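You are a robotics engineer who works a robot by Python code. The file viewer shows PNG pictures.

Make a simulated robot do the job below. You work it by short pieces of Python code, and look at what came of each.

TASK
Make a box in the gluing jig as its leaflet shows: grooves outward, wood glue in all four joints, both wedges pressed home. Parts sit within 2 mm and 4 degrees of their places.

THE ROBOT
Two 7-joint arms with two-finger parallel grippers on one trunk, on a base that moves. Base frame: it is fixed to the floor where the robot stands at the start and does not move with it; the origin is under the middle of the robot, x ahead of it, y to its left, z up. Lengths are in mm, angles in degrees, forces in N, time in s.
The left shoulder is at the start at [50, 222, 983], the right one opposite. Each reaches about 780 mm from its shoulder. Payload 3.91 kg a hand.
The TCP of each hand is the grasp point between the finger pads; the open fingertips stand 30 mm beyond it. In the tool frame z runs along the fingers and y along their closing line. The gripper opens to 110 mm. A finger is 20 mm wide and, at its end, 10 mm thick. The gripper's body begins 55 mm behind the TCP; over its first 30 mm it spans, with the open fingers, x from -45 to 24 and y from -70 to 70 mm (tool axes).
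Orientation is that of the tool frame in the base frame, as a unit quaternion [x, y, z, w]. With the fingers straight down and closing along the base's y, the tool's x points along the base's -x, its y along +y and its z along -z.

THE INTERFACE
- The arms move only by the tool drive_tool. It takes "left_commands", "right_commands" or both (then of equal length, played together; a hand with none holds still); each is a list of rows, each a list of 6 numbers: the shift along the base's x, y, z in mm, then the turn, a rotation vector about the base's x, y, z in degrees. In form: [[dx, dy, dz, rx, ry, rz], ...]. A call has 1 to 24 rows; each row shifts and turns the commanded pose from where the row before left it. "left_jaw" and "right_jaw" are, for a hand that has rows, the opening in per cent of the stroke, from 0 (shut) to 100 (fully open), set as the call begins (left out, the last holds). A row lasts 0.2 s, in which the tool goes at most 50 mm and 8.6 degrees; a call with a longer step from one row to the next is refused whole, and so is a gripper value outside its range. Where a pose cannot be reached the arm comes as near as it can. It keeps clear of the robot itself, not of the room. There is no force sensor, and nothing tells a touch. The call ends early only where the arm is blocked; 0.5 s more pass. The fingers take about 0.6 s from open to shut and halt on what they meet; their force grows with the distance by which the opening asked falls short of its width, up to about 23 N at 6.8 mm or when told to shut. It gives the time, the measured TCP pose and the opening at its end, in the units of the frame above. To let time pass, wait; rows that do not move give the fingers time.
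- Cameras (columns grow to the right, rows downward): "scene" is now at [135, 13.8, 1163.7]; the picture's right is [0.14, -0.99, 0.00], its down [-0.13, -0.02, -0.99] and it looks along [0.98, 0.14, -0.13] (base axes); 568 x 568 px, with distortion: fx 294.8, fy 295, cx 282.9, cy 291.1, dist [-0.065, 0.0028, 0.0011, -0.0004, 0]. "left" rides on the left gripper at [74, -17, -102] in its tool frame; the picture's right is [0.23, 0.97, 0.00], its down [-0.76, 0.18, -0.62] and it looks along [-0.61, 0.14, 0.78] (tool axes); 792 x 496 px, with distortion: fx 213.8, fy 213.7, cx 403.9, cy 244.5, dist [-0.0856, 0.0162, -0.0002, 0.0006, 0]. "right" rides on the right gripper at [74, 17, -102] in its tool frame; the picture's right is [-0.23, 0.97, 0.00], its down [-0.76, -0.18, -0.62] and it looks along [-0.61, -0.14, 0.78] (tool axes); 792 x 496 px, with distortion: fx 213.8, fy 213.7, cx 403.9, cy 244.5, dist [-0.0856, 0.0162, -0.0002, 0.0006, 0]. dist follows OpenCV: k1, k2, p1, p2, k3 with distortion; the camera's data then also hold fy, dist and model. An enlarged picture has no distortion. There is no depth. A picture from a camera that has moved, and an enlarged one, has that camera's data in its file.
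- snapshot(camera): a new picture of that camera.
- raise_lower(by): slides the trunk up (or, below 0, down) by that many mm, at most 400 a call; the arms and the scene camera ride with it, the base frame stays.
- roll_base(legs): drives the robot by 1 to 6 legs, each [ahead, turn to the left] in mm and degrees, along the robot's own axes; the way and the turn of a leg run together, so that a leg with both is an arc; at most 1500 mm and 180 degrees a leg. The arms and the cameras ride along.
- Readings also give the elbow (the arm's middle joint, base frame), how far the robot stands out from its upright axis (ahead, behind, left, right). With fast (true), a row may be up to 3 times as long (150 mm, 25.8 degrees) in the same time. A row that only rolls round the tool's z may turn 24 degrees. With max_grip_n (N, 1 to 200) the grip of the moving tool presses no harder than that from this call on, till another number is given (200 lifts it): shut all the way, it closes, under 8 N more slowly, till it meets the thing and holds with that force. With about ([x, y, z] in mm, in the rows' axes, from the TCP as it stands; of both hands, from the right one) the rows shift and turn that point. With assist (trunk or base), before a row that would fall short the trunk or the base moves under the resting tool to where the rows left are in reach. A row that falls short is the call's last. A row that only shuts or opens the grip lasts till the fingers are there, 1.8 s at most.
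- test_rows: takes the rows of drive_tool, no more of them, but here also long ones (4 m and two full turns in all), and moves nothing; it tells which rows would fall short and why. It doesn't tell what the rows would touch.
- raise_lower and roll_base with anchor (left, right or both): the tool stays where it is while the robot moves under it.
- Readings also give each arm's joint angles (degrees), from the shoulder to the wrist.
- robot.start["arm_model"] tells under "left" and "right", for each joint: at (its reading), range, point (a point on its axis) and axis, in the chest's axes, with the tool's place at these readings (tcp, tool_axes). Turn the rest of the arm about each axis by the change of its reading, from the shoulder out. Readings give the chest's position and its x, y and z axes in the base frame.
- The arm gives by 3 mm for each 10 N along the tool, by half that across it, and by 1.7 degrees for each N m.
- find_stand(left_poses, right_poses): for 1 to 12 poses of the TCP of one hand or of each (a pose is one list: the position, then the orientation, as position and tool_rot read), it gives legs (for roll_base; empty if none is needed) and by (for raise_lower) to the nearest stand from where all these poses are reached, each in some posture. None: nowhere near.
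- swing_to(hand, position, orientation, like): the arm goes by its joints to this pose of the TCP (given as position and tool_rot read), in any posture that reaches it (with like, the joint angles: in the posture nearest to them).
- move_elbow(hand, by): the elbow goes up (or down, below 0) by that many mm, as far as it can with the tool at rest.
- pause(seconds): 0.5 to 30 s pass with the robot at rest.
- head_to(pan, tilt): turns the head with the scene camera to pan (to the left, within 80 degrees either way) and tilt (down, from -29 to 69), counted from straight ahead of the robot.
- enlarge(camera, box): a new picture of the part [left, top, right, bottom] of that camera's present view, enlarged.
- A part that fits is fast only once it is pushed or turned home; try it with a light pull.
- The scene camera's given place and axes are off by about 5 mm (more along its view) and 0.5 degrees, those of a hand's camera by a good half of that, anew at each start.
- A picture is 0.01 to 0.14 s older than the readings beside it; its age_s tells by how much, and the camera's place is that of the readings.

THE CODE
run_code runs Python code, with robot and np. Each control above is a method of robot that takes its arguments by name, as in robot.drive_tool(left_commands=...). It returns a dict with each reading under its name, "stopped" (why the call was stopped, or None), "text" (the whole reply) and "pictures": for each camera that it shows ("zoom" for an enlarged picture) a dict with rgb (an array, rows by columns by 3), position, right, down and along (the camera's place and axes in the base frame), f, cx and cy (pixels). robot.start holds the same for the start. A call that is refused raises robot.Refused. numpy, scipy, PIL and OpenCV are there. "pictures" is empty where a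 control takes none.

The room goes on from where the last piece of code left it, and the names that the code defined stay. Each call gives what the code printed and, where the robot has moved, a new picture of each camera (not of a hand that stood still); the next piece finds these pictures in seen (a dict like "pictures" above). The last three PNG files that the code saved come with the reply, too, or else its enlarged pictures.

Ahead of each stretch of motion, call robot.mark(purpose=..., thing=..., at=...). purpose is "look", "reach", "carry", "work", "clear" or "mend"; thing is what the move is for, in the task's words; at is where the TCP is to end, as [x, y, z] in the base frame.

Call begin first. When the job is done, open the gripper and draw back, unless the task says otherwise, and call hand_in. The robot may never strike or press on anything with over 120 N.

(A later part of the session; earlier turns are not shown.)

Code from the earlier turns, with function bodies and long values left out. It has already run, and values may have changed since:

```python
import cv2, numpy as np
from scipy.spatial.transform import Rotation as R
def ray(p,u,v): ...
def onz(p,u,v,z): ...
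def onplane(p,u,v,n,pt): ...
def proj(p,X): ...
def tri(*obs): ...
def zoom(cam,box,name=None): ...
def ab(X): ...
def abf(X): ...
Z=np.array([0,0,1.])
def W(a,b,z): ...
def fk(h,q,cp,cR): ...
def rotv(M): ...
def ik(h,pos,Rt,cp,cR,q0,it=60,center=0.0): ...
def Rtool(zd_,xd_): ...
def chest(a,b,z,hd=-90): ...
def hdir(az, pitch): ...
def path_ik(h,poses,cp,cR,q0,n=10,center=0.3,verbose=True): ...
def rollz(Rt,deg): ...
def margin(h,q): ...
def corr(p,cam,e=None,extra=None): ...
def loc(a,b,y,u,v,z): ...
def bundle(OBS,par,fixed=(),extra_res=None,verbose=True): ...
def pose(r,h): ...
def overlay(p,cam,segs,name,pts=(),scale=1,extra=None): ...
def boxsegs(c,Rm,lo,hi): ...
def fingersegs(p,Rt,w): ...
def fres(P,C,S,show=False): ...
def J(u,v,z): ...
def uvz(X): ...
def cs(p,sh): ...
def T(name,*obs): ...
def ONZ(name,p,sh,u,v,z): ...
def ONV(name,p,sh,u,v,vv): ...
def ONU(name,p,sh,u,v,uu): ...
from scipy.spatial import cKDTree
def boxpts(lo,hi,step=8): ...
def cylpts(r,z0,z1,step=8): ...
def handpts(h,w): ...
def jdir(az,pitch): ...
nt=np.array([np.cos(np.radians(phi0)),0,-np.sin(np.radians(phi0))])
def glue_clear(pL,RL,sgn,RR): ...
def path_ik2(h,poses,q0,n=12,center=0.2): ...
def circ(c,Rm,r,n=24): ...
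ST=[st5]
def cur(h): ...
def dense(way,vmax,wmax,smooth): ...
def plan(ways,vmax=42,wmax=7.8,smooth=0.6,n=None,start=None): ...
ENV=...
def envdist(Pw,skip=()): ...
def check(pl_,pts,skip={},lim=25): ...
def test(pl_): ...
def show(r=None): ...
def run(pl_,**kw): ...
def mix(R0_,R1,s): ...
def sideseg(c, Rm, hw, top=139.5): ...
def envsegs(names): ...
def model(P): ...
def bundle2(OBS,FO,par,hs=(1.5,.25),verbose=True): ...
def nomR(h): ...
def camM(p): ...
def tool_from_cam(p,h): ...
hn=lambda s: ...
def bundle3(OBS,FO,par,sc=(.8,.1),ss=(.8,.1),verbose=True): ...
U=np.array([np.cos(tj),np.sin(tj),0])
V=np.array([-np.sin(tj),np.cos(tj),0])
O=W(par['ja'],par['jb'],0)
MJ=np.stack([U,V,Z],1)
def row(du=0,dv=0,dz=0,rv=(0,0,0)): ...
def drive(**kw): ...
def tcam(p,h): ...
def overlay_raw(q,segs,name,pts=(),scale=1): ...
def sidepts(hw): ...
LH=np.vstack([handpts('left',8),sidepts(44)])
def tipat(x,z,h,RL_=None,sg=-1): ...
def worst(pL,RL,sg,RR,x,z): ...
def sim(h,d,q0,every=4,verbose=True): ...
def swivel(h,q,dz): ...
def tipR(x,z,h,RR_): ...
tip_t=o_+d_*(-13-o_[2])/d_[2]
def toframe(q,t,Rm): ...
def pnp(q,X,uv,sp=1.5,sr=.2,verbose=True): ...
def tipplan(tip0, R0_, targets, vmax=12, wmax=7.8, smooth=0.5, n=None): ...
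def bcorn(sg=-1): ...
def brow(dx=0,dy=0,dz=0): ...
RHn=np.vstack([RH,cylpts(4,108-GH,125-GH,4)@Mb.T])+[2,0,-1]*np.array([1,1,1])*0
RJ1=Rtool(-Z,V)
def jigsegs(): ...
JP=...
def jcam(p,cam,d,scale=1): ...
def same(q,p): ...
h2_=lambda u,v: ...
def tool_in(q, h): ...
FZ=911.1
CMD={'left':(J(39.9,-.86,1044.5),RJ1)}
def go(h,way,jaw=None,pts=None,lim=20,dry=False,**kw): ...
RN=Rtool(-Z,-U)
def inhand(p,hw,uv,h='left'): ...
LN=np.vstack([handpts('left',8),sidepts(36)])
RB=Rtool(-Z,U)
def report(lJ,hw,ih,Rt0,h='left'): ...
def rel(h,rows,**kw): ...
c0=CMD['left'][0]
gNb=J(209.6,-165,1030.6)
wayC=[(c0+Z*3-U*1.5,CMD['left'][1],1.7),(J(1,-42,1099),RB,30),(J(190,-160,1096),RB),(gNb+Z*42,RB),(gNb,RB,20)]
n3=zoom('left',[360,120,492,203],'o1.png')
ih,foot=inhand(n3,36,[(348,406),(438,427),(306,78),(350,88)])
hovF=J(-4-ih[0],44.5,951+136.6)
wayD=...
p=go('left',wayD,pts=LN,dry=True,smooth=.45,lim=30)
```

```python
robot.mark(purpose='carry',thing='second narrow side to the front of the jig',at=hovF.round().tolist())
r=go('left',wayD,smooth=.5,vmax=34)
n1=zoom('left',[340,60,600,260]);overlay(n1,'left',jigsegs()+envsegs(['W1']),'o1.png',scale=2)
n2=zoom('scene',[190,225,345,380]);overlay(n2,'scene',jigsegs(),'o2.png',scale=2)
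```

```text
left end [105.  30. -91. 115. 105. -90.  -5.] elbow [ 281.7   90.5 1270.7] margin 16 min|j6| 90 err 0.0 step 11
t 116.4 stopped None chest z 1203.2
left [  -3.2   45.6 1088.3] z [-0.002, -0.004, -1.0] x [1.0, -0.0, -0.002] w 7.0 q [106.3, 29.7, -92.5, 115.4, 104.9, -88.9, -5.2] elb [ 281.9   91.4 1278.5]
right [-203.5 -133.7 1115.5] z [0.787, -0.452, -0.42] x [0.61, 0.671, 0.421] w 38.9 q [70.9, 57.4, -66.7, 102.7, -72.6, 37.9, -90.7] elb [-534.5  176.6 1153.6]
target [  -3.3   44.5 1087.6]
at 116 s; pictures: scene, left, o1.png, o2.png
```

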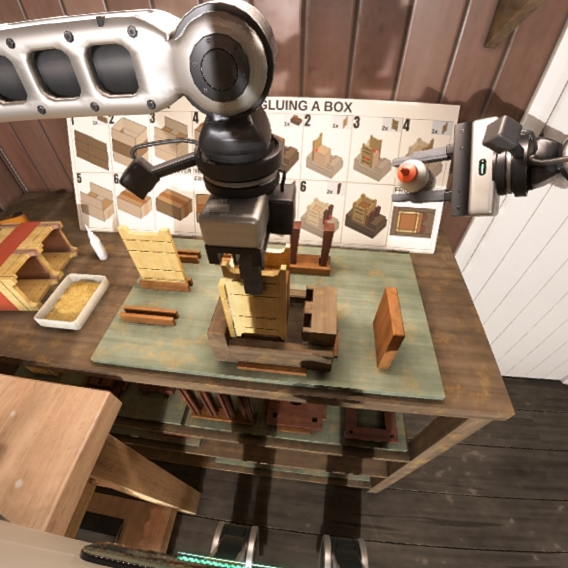

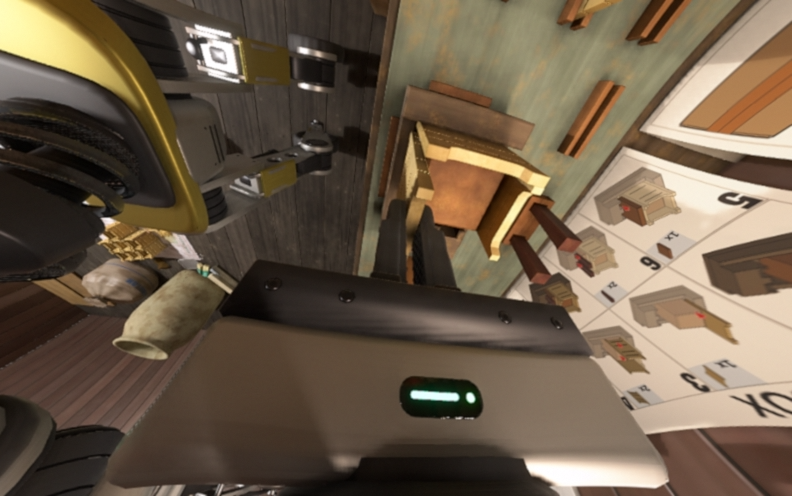

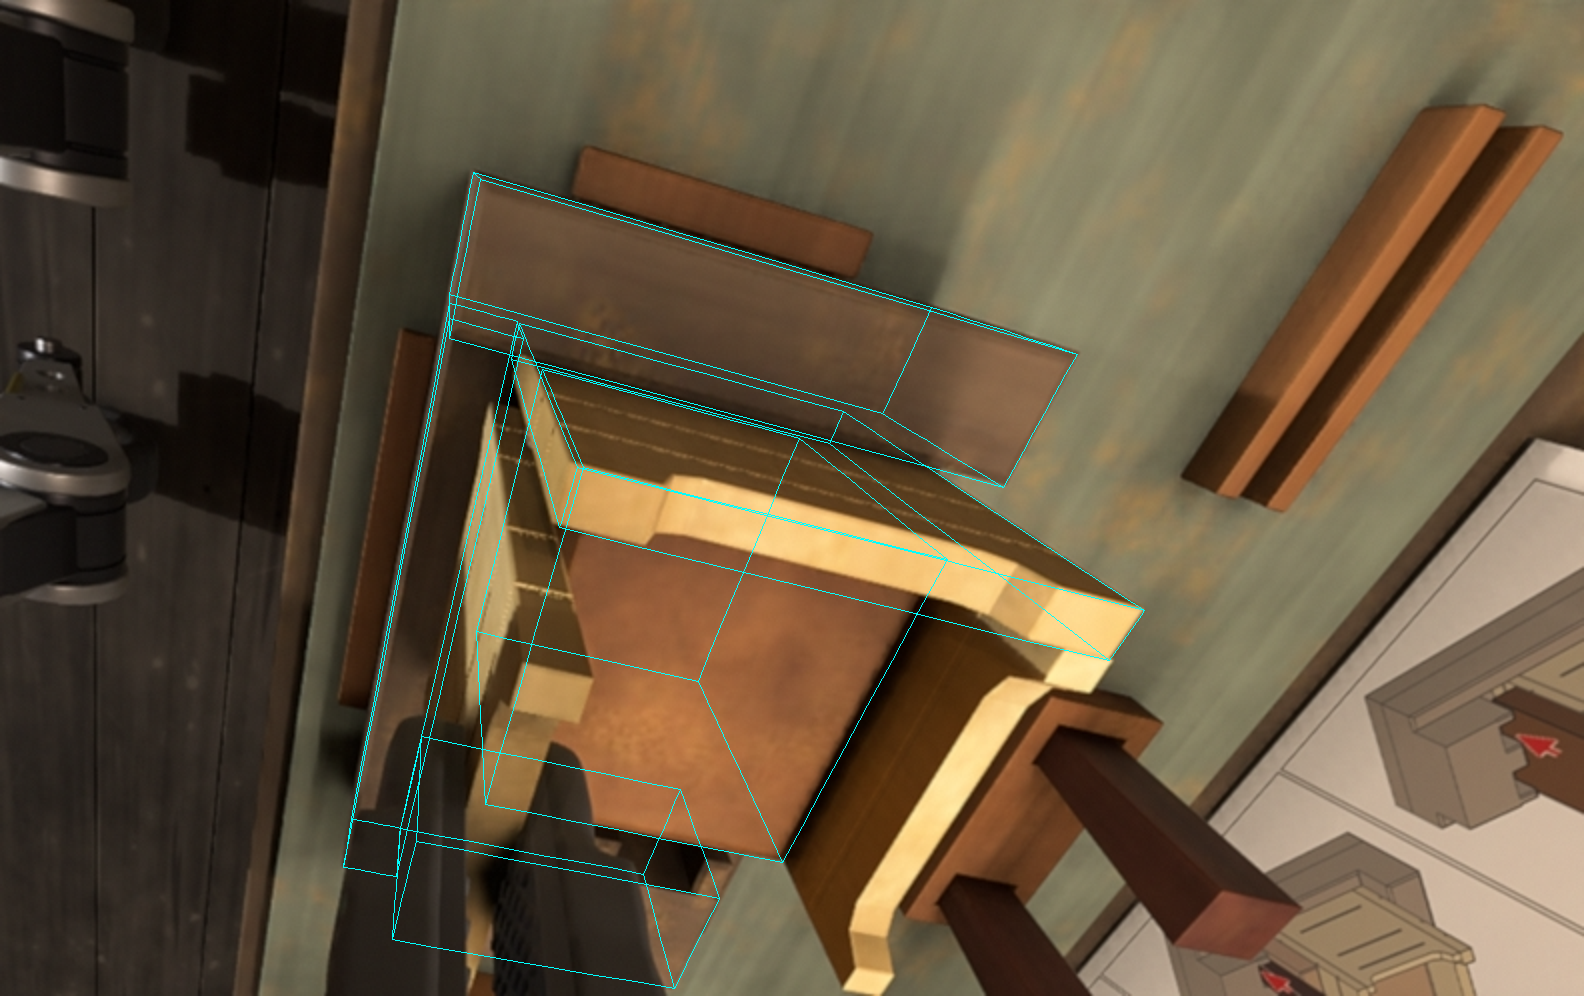

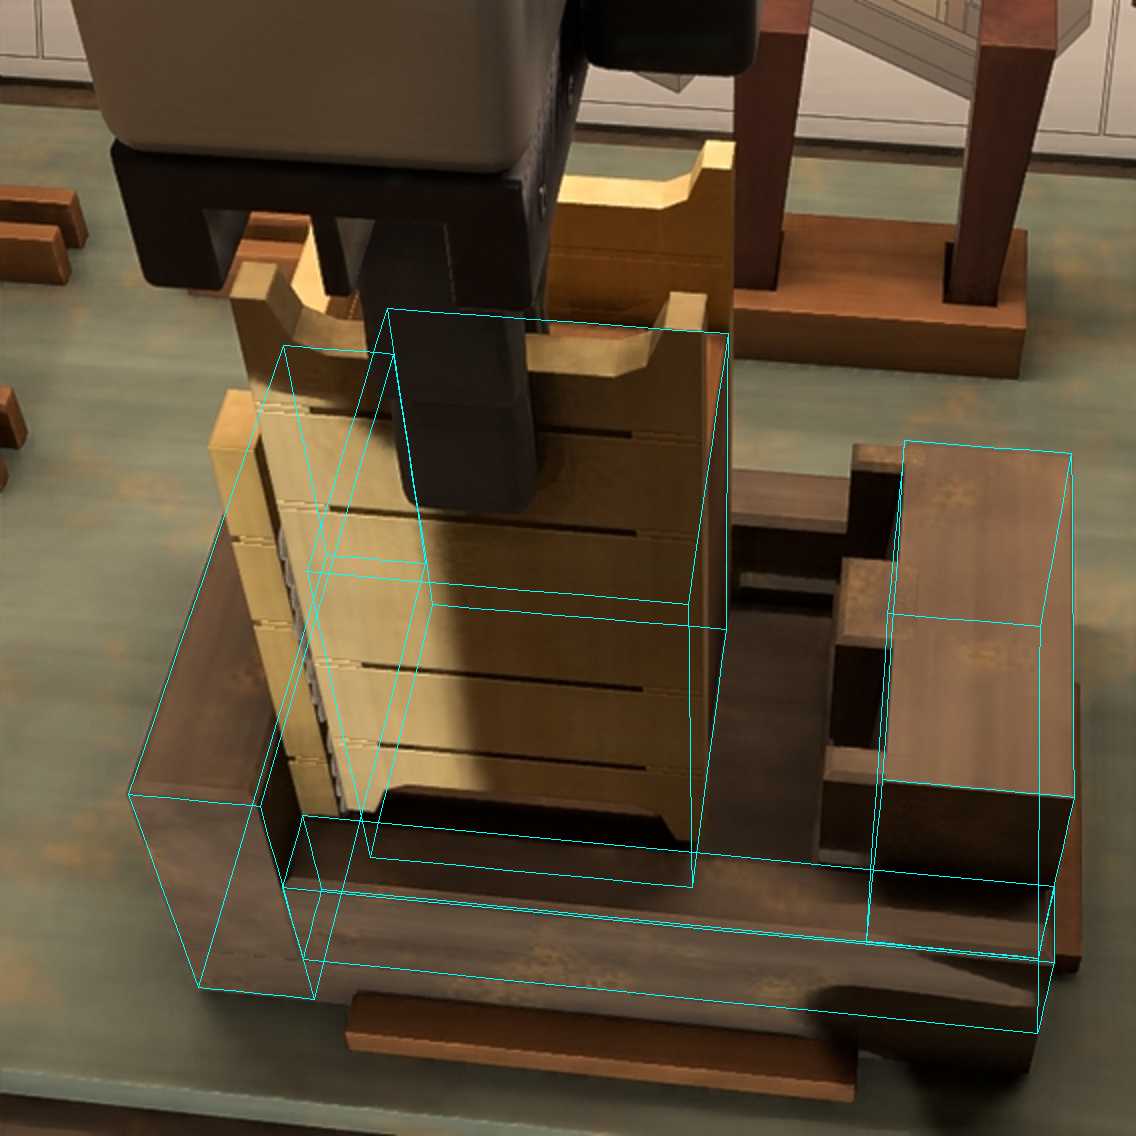

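```python
JP.update(W1OB=(44.2,-43.7,1051.3),W1IB=(36.1,-43.7,1051.3),W1OF=(44.2,44.3,1051.3),W1IF=(36.1,44.3,1051.3))
lJ=jcam(n1,'left',dict(wOB=(1079,354),wIB=(1004,487),wOF=(473,174),cBR=(783,863),W1OB=(1143,610),W1OF=(580,466)),2)
sJ=jcam(n2,'scene',dict(wOF=(128,794),kOF=(1075,797),kOB=(1071,453),W1OF=(207,446)),2)
report(lJ,36,ih,RB)
print('top front left',tri((sJ,*h2_(229,294)),(lJ,*h2_(523,664))),'foot',tri((sJ,*h2_(349,812)),(lJ,*h2_(490,403))))
```

```text
pnp [-0.19 -0.36 -0.6  -0.11  0.02  0.03] res 2.8
pnp [-0.06 -0.23 -0.17  0.01 -0.03 -0.04] res 0.4
tcp [  -3.1    46.55 1087.71] rot err [-0.46  0.19  0.05]
foot +x [ 32.01  45.58 951.33]
foot -x [-39.99  45.51 951.38]
top +x [  32.12   46.62 1091.32]
top -x [ -39.88   46.55 1091.38]
top front left (array([  32.13,   50.5 , 1092.39]), [0.4, 0.4]) foot (array([ 31.81,  49.46, 950.74]), [0.1, 0.1])
at 116 s; pictures: none, as the robot has not moved
```

```python
robot.mark(purpose='carry',thing='second narrow side into the jig',at=J(.7,40.1,1047.5).round().tolist())
r=rel('left',[row(0,-3.5,-.3,(.43,-.1,0)),row(0,-2.6,-1),row(0,-.3,-3),row(dz=-6),row(dz=-8),row(dz=-8),row(dz=-8),row(1.2,0,-4.5),row(2.2,0,-.8,(0,-.25,0)),row(1.6,0,-.4),row(.3,0,-1.3),row(0,0,-.8),row()]);show()
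n1=zoom('left',[340,70,600,240],'o1.png');n2=zoom('scene',[200,235,330,365],'o2.png')
report(toframe(corr(n1,'left'),O,MJ),36,ih,RB)
```

```text
t 119.0 stopped None chest z 1203.3
left [  -0.3   39.2 1048. ] z [0.003, 0.006, -1.0] x [1.0, -0.0, 0.003] w 7.0 q [101.6, 30.1, -95.6, 115.3, 99.5, -86.1, -6.2] elb [ 284.4   90.2 1254.6]
right [-203.6 -133.2 1115.9] z [0.787, -0.452, -0.42] x [0.61, 0.671, 0.421] w 38.9 q [70.9, 57.4, -66.7, 102.7, -72.6, 37.9, -90.7] elb [-534.5  176.6 1153.6]
tcp [   0.34   39.86 1047.81] rot err [ 0.35  0.01 -0.02]
foot +x [ 35.89  40.76 911.53]
foot -x [-36.11  40.79 911.36]
top +x [  35.56   39.82 1051.53]
top -x [ -36.44   39.85 1051.36]
at 119 s; pictures: scene, left, o1.png, o2.png
```

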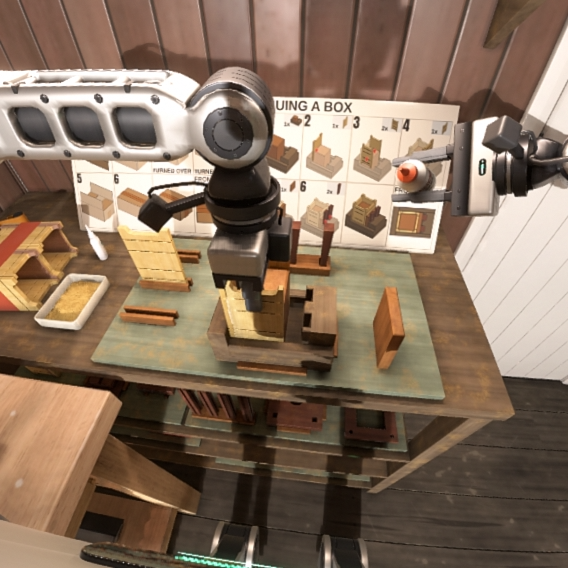

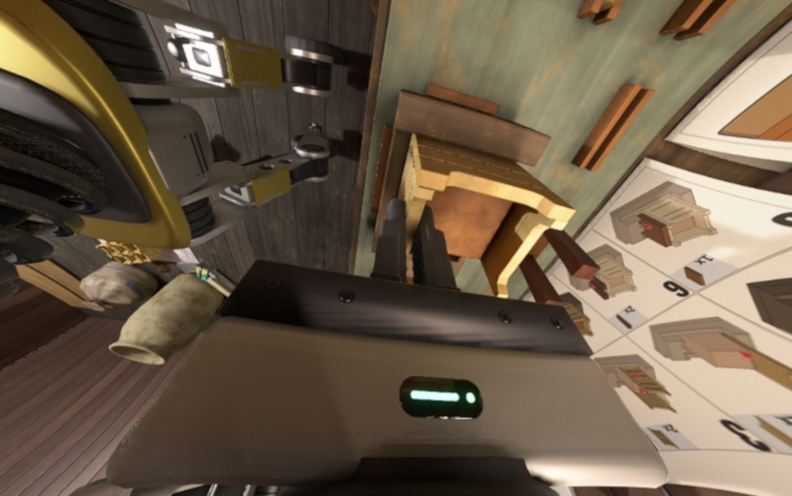

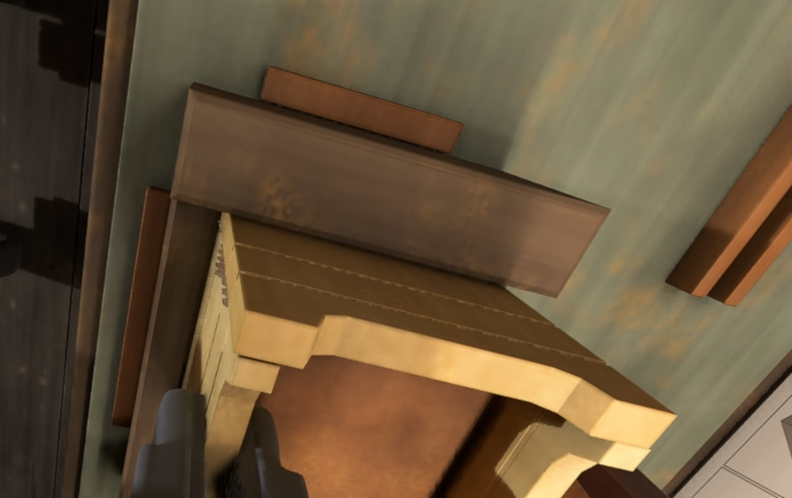

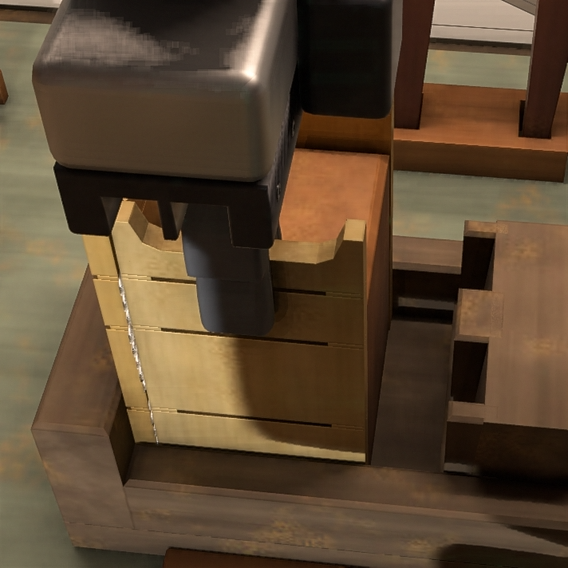

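```python
ENV['NF']=((-36,36,FZ),(36,44,FZ+140.5))
c0=CMD['left'][0];print(uvz(c0))
gW2=J(209.8,-84.8,1030.6);q0=ST[-1]['left_joint angles']
pL2=J(55,-25,1122)
Wb_env=ENV.pop('Wb')
for name,Rp,sg in(('cam +u',RB,1),('cam -u',RN,-1)):
  for laz,lp in((-80,10),(-78,15)):
    print(name,laz,lp)
    RL2=Rtool(jdir(laz,lp),np.cross(sg*Z,jdir(laz,0)))
    w1=[(J(0,40,1099),RB,30)]+([(J(100,-20,1100),RJ1)] if sg<0 else [])+[(gW2+Z*45,Rp),(gW2,Rp,20),(gW2+Z*40,Rp)]
    q=sim('left',plan({'left':w1},start=CMD)['left'],q0,verbose=False)
    w2=[(J(200,-55,1128),mix(Rp,RL2,.28)),(J(135,-30,1150),mix(Rp,RL2,.68)),(pL2,RL2)]
    p=plan({'left':w2},start={'left':(gW2+Z*40,Rp)});check(p,{'left':LH},lim=30);q=sim('left',p['left'],q,verbose=False)
    Rf=Rtool(-Z,sg*V);Rm_=Rtool(jdir(-40,50),U)if sg>0 else Rtool(jdir(-100,50),U)
    w3=[(J(20,0,1150),Rm_),(J(-70,0,1135),Rf),(J(-44,0,1120),Rf)]
    p=plan({'left':w3},start={'left':(pL2,RL2)});check(p,{'left':LH},lim=30);q=sim('left',p['left'],q,verbose=False)
```

```text
[   2.    38.1 1045.5]
cam +u -80 10
left end [102.  51. -96.  90.  97. -93. -52.] elbow [ 371.4  153.6 1240.7] margin 21 min|j6| 87 err 0.0 step 7
left 17 rows, max 18.4 7.5 {'hWb': (21.5, 0), 'W1': (14.5, 9), 'NB': (17.3, 10)}
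left end [  68.   69.  -74.  113.  156.  -38. -168.] elbow [ 420.6  232.1 1160.6] margin 4 min|j6| 37 err 0.0 step 14
left 26 rows, max 16.2 7.8 {'NB': (0.0, 13), 'W1': (17.3, 12), 'core': (0.0, 16), 'NF': (4.0, 26), 'block': (16.5, 25), 'shelf': (20.8, 23)}
left end [ 121.   18. -107.   98.  119.  -81.   73.] elbow [ 224.4   99.6 1347.6] margin 6 min|j6| 21 err 0.0 step 27
cam +u -78 15
left end [102.  51. -96.  90.  97. -93. -52.] elbow [ 371.4  153.6 1240.7] margin 21 min|j6| 87 err 0.0 step 7
left 16 rows, max 19.5 7.8 {'hWb': (21.5, 0), 'W1': (10.6, 9), 'NB': (11.4, 9)}
left end [  72.   69.  -76.  115.  147.  -37. -158.] elbow [ 422.   232.7 1169.5] margin 14 min|j6| 37 err 0.0 step 13
left 26 rows, max 16.2 7.6 {'NB': (0.0, 13), 'W1': (17.4, 12), 'core': (0.0, 16), 'NF': (4.0, 26), 'block': (16.5, 25), 'shelf': (20.7, 23)}
left end [ 117.   19. -101.   98.  115.  -85.   75.] elbow [ 229.7   90.4 1327.3] margin 10 min|j6| 25 err 0.0 step 23
cam -u -80 10
left end [ 112.   50. -110.   90.  104.  -87.  127.] elbow [ 367.   157.2 1271.2] margin 24 min|j6| 84 err 0.0 step 6
left 17 rows, max 18.4 7.5 {'hWb': (21.5, 0), 'W1': (14.5, 9), 'NB': (17.3, 10)}
left end [ 79.  69. -86. 113. 163. -37.   6.] elbow [ 421.8  229.9 1179.2] margin 1 min|j6| 36 err 0.0 step 15
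left 29 rows, max 15.9 7.6 {'NF': (0.1, 10), 'core': (0.0, 16), 'shelf': (14.8, 20), 'NB': (4.0, 29), 'block': (16.5, 28)}
left end [ 104.   20.  -86.   98.  104.  -97. -101.] elbow [ 233.2   71.2 1271.9] margin 1 min|j6| 37 err 0.0 step 5
cam -u -78 15
left end [ 112.   50. -110.   90.  104.  -87.  127.] elbow [ 367.   157.2 1271.2] margin 24 min|j6| 84 err 0.0 step 6
left 16 rows, max 19.5 7.8 {'hWb': (21.5, 0), 'W1': (10.6, 9), 'NB': (11.4, 9)}
left end [ 83.  70. -88. 115. 154. -35.  17.] elbow [ 422.9  231.2 1187.8] margin 10 min|j6| 35 err 0.0 step 14
left 29 rows, max 15.9 7.6 {'NF': (2.2, 10), 'core': (0.0, 16), 'shelf': (14.8, 20), 'NB': (4.0, 29), 'block': (16.5, 28)}
left end [ 103.   20.  -85.   98.  104.  -97. -100.] elbow [ 233.    70.5 1269.4] margin 10 min|j6| 35 err 0.0 step 5
at 119 s; pictures: none, as the robot has not moved
```

```python
ENV['Wb']=Wb_env
wayE=[(c0+Z*2.2-U*1.2+V*1.2,CMD['left'][1],1.5),(J(1,40,1099),RB,30),(J(192,-78,1096),RB),(gW2+Z*42,RB),(gW2,RB,20)]
p=go('left',wayE,pts=handpts('left',30),dry=True)
robot.mark(purpose='reach',thing='second wide side',at=gW2.round().tolist())
r=go('left',wayE,jaw=28)
n3=zoom('left',[350,130,482,213],'o1.png');n2=zoom('scene',[200,235,330,365],'o2.png')
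print(proj(tcam(n3,'left'),[[44,-4,-3.4],[44,4,-3.4]]))
```

```text
left 15 rows, max 39.5 0.2 {'core': (4.1, 0), 'NF': (9.1, 0), 'W1': (17.2, 6), 'Wb': (10.3, 12)}
hands [129, 129, 128, 128, 129, 135, 155, 186, 219, 252, 286, 300, 300, 300, 300, 300]
left end [ 98.  52. -97.  91.  95. -89. -52.] elbow [ 373.1  153.2 1225.7] margin 19 min|j6| 86 err 0.0 step 7
left end [ 98.  52. -97.  91.  95. -89. -52.] elbow [ 373.1  153.2 1225.7] margin 19 min|j6| 86 err 0.0 step 7
t 122.6 stopped None chest z 1202.7
left [ 209.3  -82.9 1030.9] z [0.002, -0.002, -1.0] x [1.0, -0.002, 0.002] w 31.0 q [97.6, 52.1, -97.4, 91.9, 94.4, -88.5, -51.1] elb [ 375.6  152.5 1226.2]
right [-203.4 -133.7 1115.6] z [0.787, -0.452, -0.42] x [0.61, 0.671, 0.421] w 38.9 q [71.0, 57.4, -66.7, 102.7, -72.6, 37.9, -90.6] elb [-535.8  173.  1153.9]
target [ 209.8  -84.8 1030.6]
[[437.74 244.94]
 [532.32 267.13]]
at 123 s; pictures: scene, left, o1.png, o2.png
```

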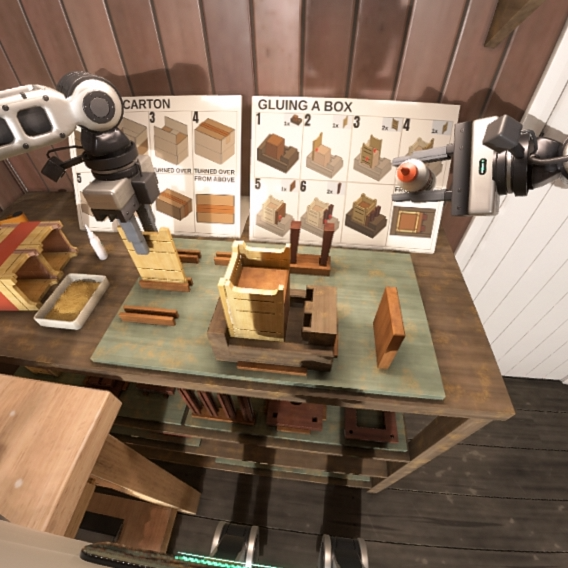

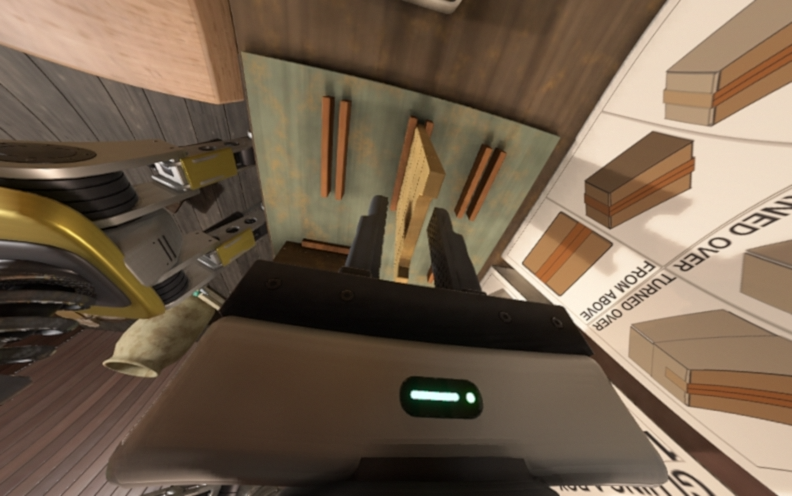

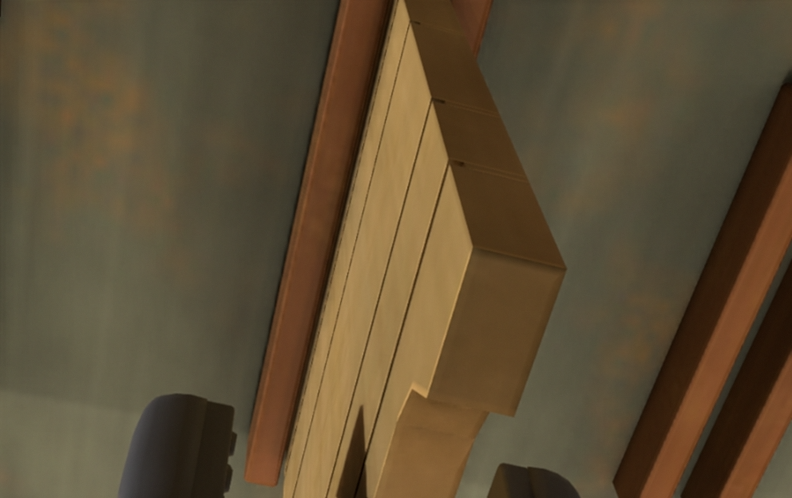

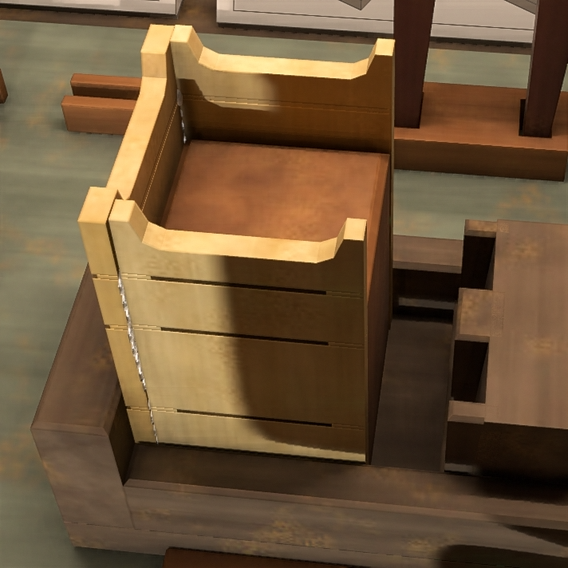

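```python
r=rel('left',[row(.3,-2.6,0)])
r=rel('left',[row(),row()],left_jaw=0)
robot.mark(purpose='carry',thing='second wide side',at=J(210,-87,1071).round().tolist())
r=rel('left',[row(dz=5),row(dz=12),row(dz=14),row(dz=9)]);show()
n3=zoom('left',[360,115,492,200],'o1.png');g1=zoom('right',[290,45,422,128],'o2.png')
```

```text
t 125.1 stopped None chest z 1204.0
left [ 209.6  -85.6 1071.9] z [-0.0, -0.002, -1.0] x [1.0, -0.002, -0.0] w 7.4 q [101.0, 51.1, -94.7, 89.8, 96.7, -93.8, -52.0] elb [ 369.   150.5 1238.6]
right [-203.4 -133.7 1115.6] z [0.787, -0.452, -0.42] x [0.61, 0.671, 0.421] w 38.9 q [71.0, 57.4, -66.6, 102.7, -72.6, 37.9, -90.6] elb [-535.8  173.  1153.9]
at 125 s; pictures: scene, left, o1.png, o2.png
```

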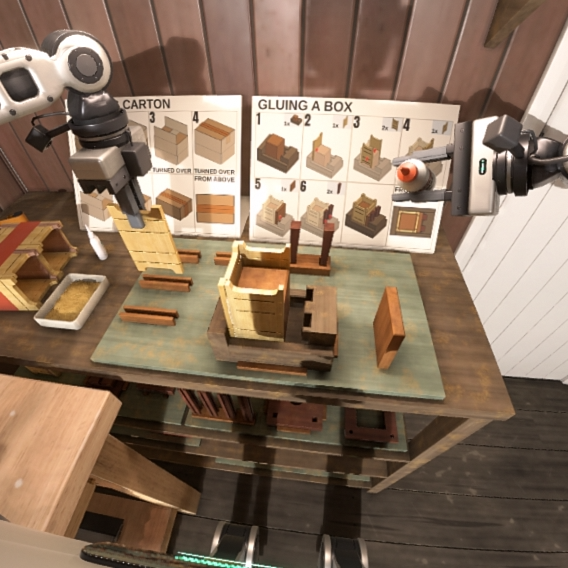

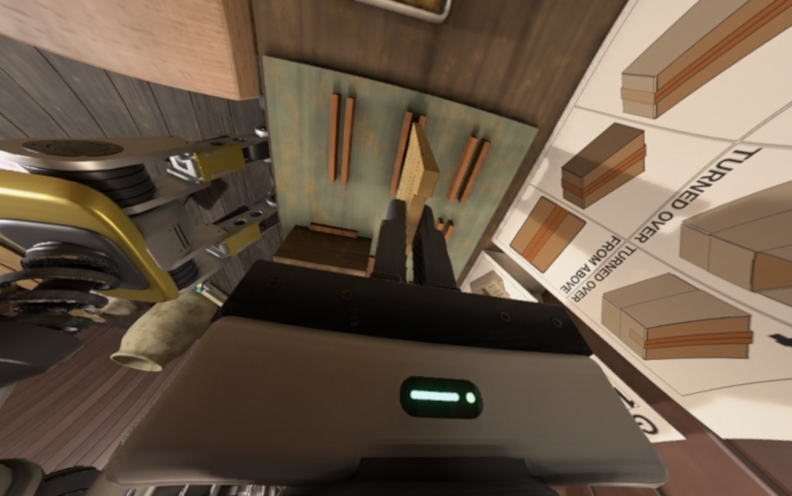

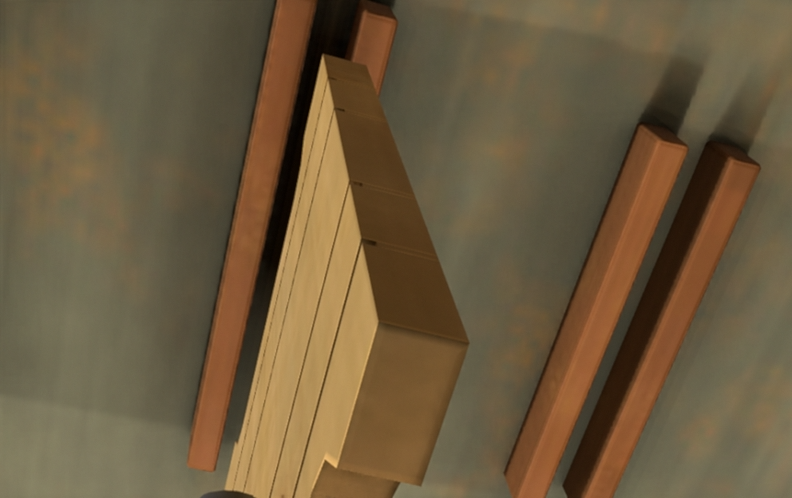

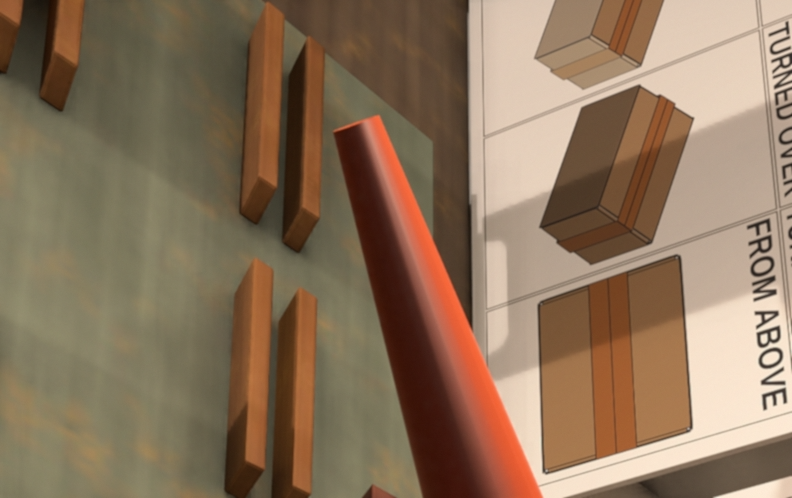

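```python
ih,foot=inhand(n3,44,[(378,322),(470,343),(324,53),(367,65)]);ox=ih[0]
ENV.pop('Wb')
pL=J(58,-25,1128);RL=Rtool(jdir(-79,14),np.cross(Z,jdir(-79,0)))
RR=rollz(Rtool(jdir(60,21),Z),-158)
tipW=lambda x,z,h,R_:pL+RL@np.array([x,4+h,z])-R_@tip_t
CMD['right']=cur('right');c0=CMD['left'][0];Rw=CMD['right'][1]
wl=[(J(205,-55,1128),mix(RB,RL,.26)),(J(150,-32,1152),mix(RB,RL,.66)),(pL+Z*8+U*14,mix(RB,RL,.95)),(pL,RL),(pL+Z*.01,RL,.01/4)]
R_a=mix(Rw,RR,.5)
wr=[(CMD['right'][0]+Z*.01,Rw,.01/3),(J(-150,-140,1175),R_a),(tipW(41,126,30,RR),RR),(tipW(41,122,9,RR),RR,10)]
p8=plan({'left':wl,'right':wr},start=CMD)
check(p8,{'left':LH,'right':RHn},lim=30);sim('left',p8['left'],ST[-1]['left_joint angles'],verbose=False);q=sim('right',p8['right'],ST[-1]['right_joint angles'],verbose=False)
pb=plan({'right':[(tipW(41,20,3,RR),RR),(tipW(-38,20,3,RR),RR),(tipW(-38,122,3,RR),RR)]},start={'right':(wr[-1][0],RR)});sim('right',pb['right'],q,verbose=False)
tree=cKDTree(LH)
print([[worst(pL,RL,1,RR,x,z)[0] for z in(20,60,122)] for x in(41,-38)],'nozzle dir',(RR@nt)@RL)
test(p8)
```

```text
in hand [ 0.42  0.06 -0.1  -0.24 -0.13 -0.  ] foot centre [  0.16   0.55 136.5 ] res 0.4
left 20 rows, max 20.5 7.8 {'hWb': (21.5, 0), 'shelf': (29.5, 5), 'W1': (13.5, 9), 'NB': (17.8, 9)}
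right 20 rows, max 18.0 7.8 {}
hands [300, 300, 300, 300, 300, 300, 280, 252, 226, 200, 175, 144, 113, 86, 58, 43, 38, 34, 25, 19, 18]
left end [  72.   70.  -75.  114.  149.  -38. -160.] elbow [ 422.3  233.2 1169.8] margin 12 min|j6| 38 err 0.0 step 13
right end [  83.   32.  -72.   99. -104.   36. -147.] elbow [-435.2   81.9 1177.4] margin 23 min|j6| 36 err 0.0 step 5
right end [  82.   40.  -72.  119. -117.   40. -129.] elbow [-470.9  104.8 1173.1] margin 25 min|j6| 36 err 0.0 step 8
[[27, 27, 27], [5, 15, 19]] nozzle dir [-0.58 -0.76  0.3 ]
every row is in reach
at 125 s; pictures: scene
```

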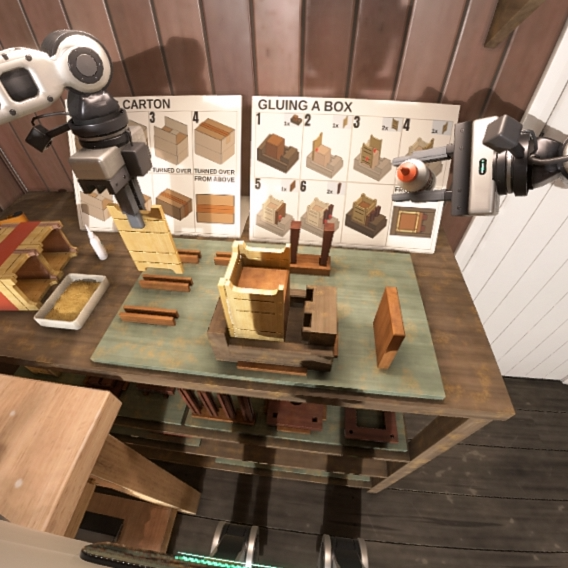

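```python
RR=rollz(Rtool(jdir(57,18),Z),-163)
cl=[[worst(pL,RL,1,RR,x,z)[0] for z in(20,60,122)] for x in(41,-38)];print(cl,'nozzle dir',(RR@nt)@RL)
wr=[(CMD['right'][0]+Z*.01,Rw,.01/3),(J(-150,-140,1178),mix(Rw,RR,.5)),(tipW(41,126,30,RR),RR),(tipW(41,122,9,RR),RR,10)]
p8=plan({'left':wl,'right':wr},start=CMD)
check(p8,{'left':LH,'right':RHn},lim=30);q=sim('right',p8['right'],ST[-1]['right_joint angles'],verbose=False)
if np.min(cl)>=8:
    robot.mark(purpose='carry',thing='second wide side and wood glue bottle together',at=wr[-1][0].round().tolist())
    r=run(p8);CMD['left']=(pL,RL);CMD['right']=(wr[-1][0],RR);show();print(uvz(pL),uvz(wr[-1][0]))
    k1=zoom('scene',[195,125,345,275],'o1.png');k2=zoom('right',[270,10,430,115],'o2.png');k3=zoom('left',[380,100,512,183],'o3.png')
```

```text
[[26, 26, 27], [7, 17, 21]] nozzle dir [-0.5  -0.81  0.31]
left 21 rows, max 19.7 7.5 {'hWb': (21.5, 0), 'shelf': (29.4, 5), 'W1': (16.2, 10), 'NB': (16.2, 10)}
right 21 rows, max 16.9 7.6 {}
hands [300, 300, 300, 300, 300, 300, 287, 261, 235, 210, 186, 160, 130, 102, 76, 52, 42, 39, 34, 25, 19, 18]
right end [  84.   34.  -74.  104. -114.   34. -140.] elbow [-442.3   85.7 1179.6] margin 30 min|j6| 34 err 0.0 step 5
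at 125 s; pictures: none, as the robot has not moved
```

```python
robot.mark(purpose='carry',thing='second wide side and wood glue bottle together',at=wr[-1][0].round().tolist())
r=run(p8);CMD['left']=(pL,RL);CMD['right']=(wr[-1][0],RR);show();print(uvz(pL),uvz(wr[-1][0]))
k1=zoom('scene',[195,125,345,275],'o1.png');k2=zoom('right',[270,10,430,115],'o2.png');k3=zoom('left',[370,105,502,188],'o3.png')
```

```text
t 129.5 stopped None chest z 1204.4
left [  58.1  -23.5 1130.3] z [-0.953, -0.183, -0.242] x [0.188, -0.982, 0.005] w 7.4 q [71.3, 69.5, -73.6, 114.4, 148.8, -38.8, -159.4] elb [ 422.3  234.6 1172. ]
right [ -36.5 -130.8 1186.9] z [0.796, -0.522, -0.305] x [-0.084, 0.405, -0.911] w 38.9 q [82.5, 33.6, -72.8, 103.3, -114.2, 34.0, -141.5] elb [-445.6   86.2 1174.6]
[  58.  -25. 1128.] [ -34.9 -129.5 1185.7]
at 130 s; pictures: scene, right, left, o1.png, o2.png, o3.png
```

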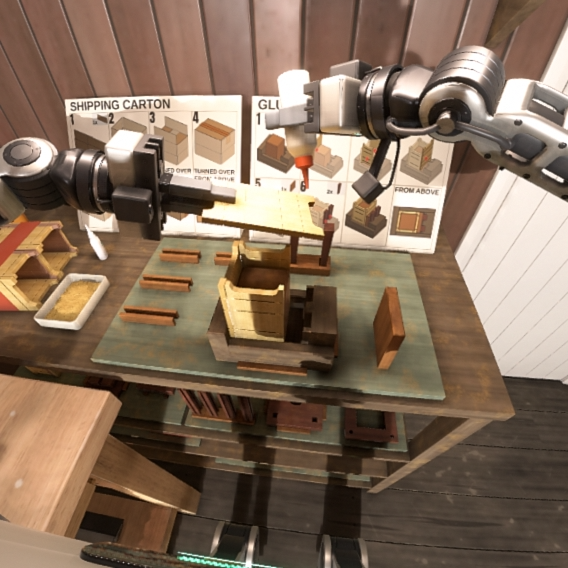

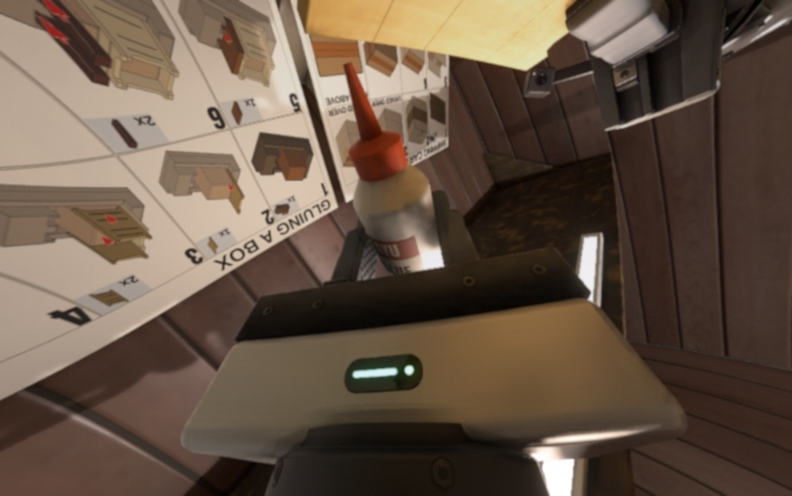

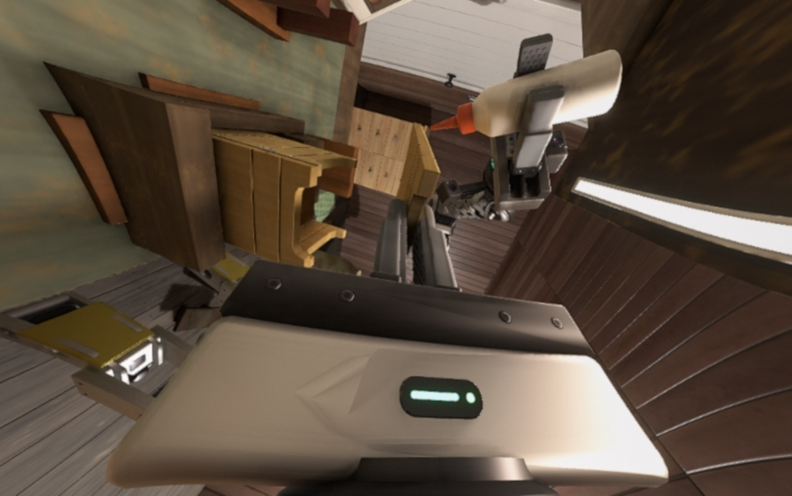

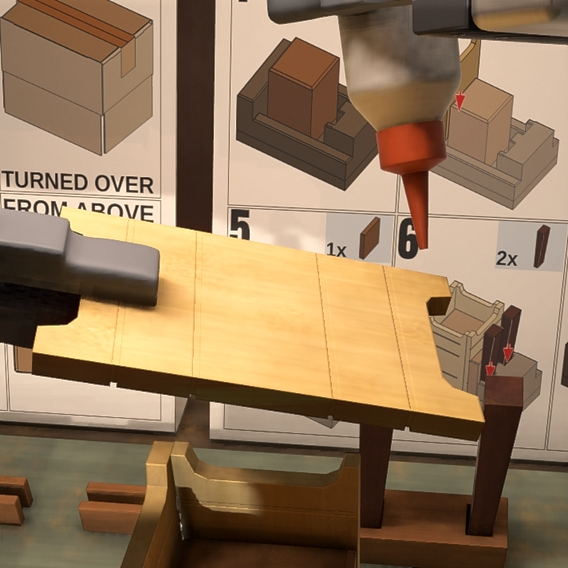

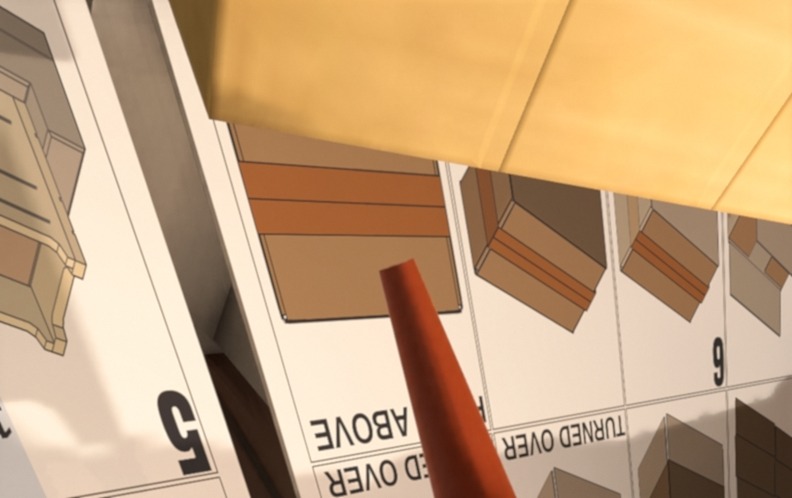

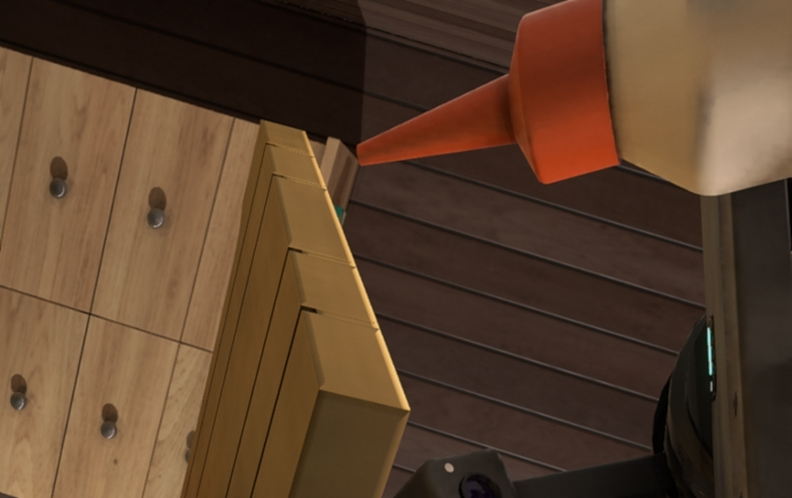

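```python
pl_,Rl_=cur('left');pr_,Rr_=cur('right')
Ri=R.from_rotvec(np.radians(ih[3:]))
def bpt(x,y,z): return Ri.apply(np.array([x,y,z])-[0,0,20])+[0,0,20]+ih[:3]
def toboard(X): return Ri.inv().apply(X-ih[:3]-[0,0,20])+[0,0,20]
BC=[bpt(44,4,-3.4),bpt(44,4,136.6),bpt(-44,4,136.6),bpt(-44,4,-3.4),bpt(-44,-4,136.6),bpt(-44,-4,-3.4)]
sB=pnp(toframe(corr(k1,'scene'),pl_,Rl_),BC,[(62,207),(446,277),(484,423),(32,350),(480,440),(32,373)])
rB=pnp(toframe(corr(k2,'right'),pl_,Rl_),[BC[1]],[(212,119)])
print(proj(tcam(k3,'left'),[BC[0],BC[1]]))
X,e=tri((sB,423,248),(tcam(k3,'left'),359,155));print(toboard(X),e)
X,e=tri((sB,423,248),(tcam(k3,'left'),359,155),(rB,397,265));print(toboard(X),e)
```

```text
pnp [ 0.58  2.14  1.43 -0.16  0.1   0.23] res 2.5
pnp [ 1.42  1.19  0.79 -0.    0.   -0.  ] res 0.1
[[410.66 409.56]
 [307.7  129.29]]
[ 44.02  12.71 124.53] [0.4, 0.4]
[ 44.18  12.69 124.81] [0.5, 0.5, 0.3]
at 130 s; pictures: none, as the robot has not moved
```

```python
Rb=Rl_@Ri.as_matrix()
def brow(dx=0,dy=0,dz=0): return np.r_[Rb@np.array([dx,dy,dz]),0,0,0].round(3).tolist()
robot.mark(purpose='work',thing='wood glue on the second wide side',at=(pr_-Rb[:,2]*104).round().tolist())
r=rel('right',[brow(-2.3,-4,-1.5),brow(-.6,-2.2,-.5)])
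r=rel('right',[brow(dz=-1.5)]+[brow(0,.015,-4.35)]*23,max_grip_n=22)
r=rel('right',[brow()],max_grip_n=13);show()
k1=zoom('scene',[195,125,345,275],'o1.png');k2=zoom('right',[170,0,430,150],'o2.png');k3=zoom('left',[370,115,502,198],'o3.png')
```

```text
t 136.1 stopped None chest z 1198.6
left [  58.1  -23.5 1130.3] z [-0.954, -0.181, -0.241] x [0.186, -0.983, 0.005] w 7.4 q [71.2, 69.5, -72.7, 114.5, 148.3, -39.1, -158.3] elb [ 424.8  237.  1165.5]
right [  64.  -107.9 1206.6] z [0.795, -0.523, -0.306] x [-0.083, 0.406, -0.91] w 38.8 q [85.7, 16.3, -72.6, 97.5, -127.8, 41.8, -127.0] elb [-356.    52.  1182.4]
at 136 s; pictures: scene, right, o1.png, o2.png, o3.png
```

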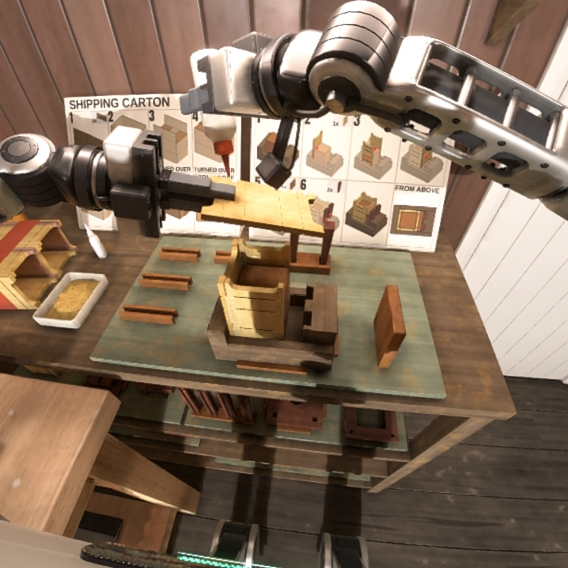

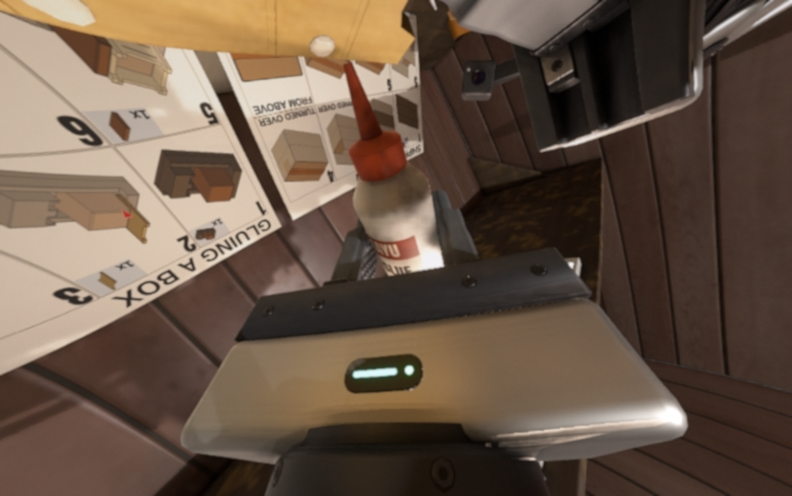

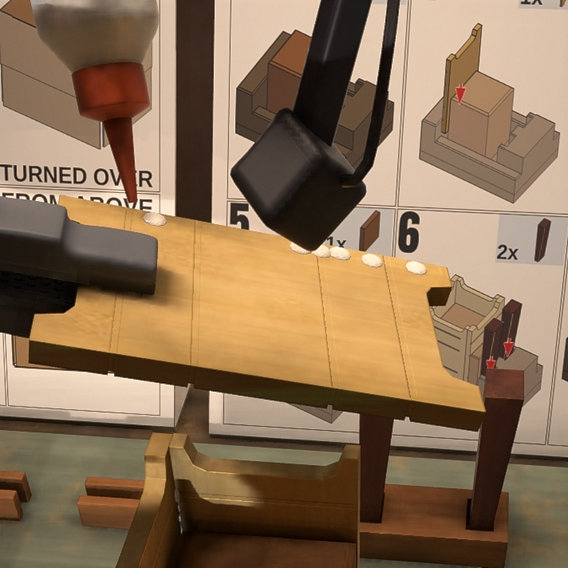

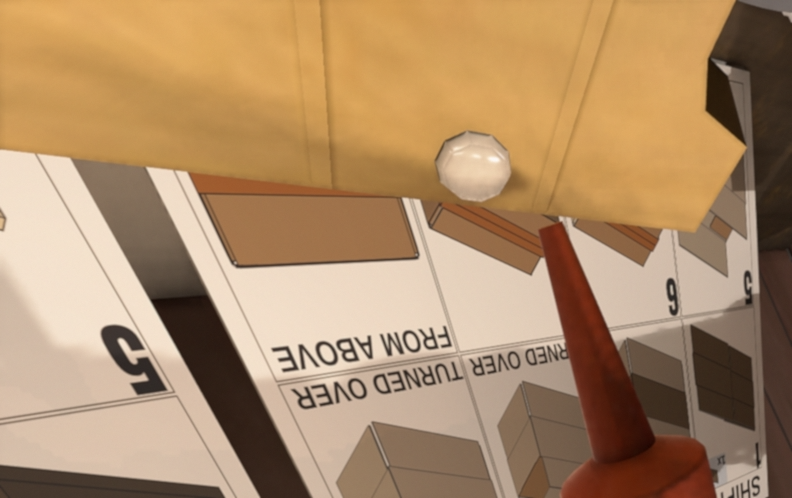

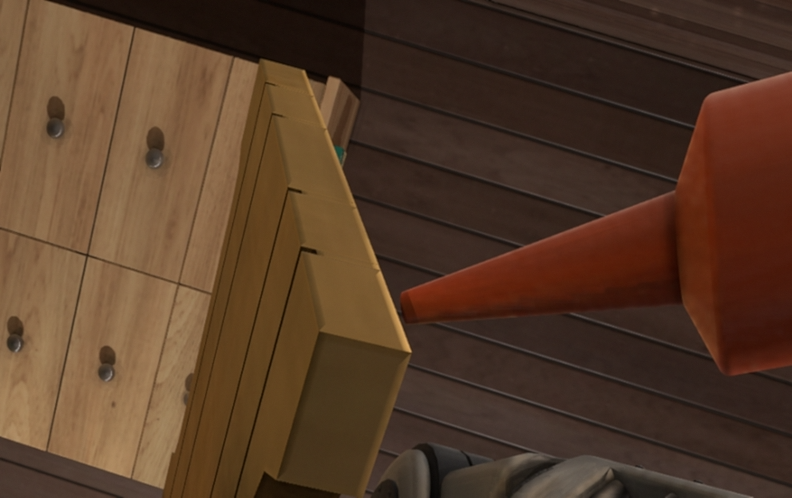

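```python
pl_,Rl_=cur('left');pr_,Rr_=cur('right')
sB=pnp(toframe(corr(k1,'scene'),pl_,Rl_),BC,[(59,196),(447,266),(485,411),(29,338),(481,429),(28,361)])
rB=pnp(toframe(corr(k2,'right'),pl_,Rl_),[BC[0]],[(696,232)])
X,e=tri((sB,133,202),(tcam(k3,'left'),404,307));print(toboard(X),e)
X,e=tri((sB,133,202),(tcam(k3,'left'),404,307),(rB,552,226));print(toboard(X),e)
for uv in((155,219),(300,247),(320,251),(339,254),(372,260),(416,268)): print(toboard(onplane(sB,*uv,[0,1,0],[0,5,0])))
m1=zoom('scene',[203,215,343,355],'o1.png');m2=zoom('left',[60,0,380,260],'o2.png')
```

```text
pnp [ 0.38  1.91  1.51 -0.09  0.03  0.25] res 2.5
pnp [ 0.49  1.15 -0.5  -0.    0.    0.  ] res 0.1
[40.57  7.79 21.3 ] [0.0, 0.0]
[40.62  7.85 21.22] [0.1, 0.1, 0.2]
[37.22  4.9  29.24]
[36.49  4.69 80.23]
[36.29  4.66 87.49]
[36.67  4.63 94.48]
[ 36.77   4.58 106.71]
[ 36.9    4.51 123.3 ]
at 136 s; pictures: o1.png, o2.png
```

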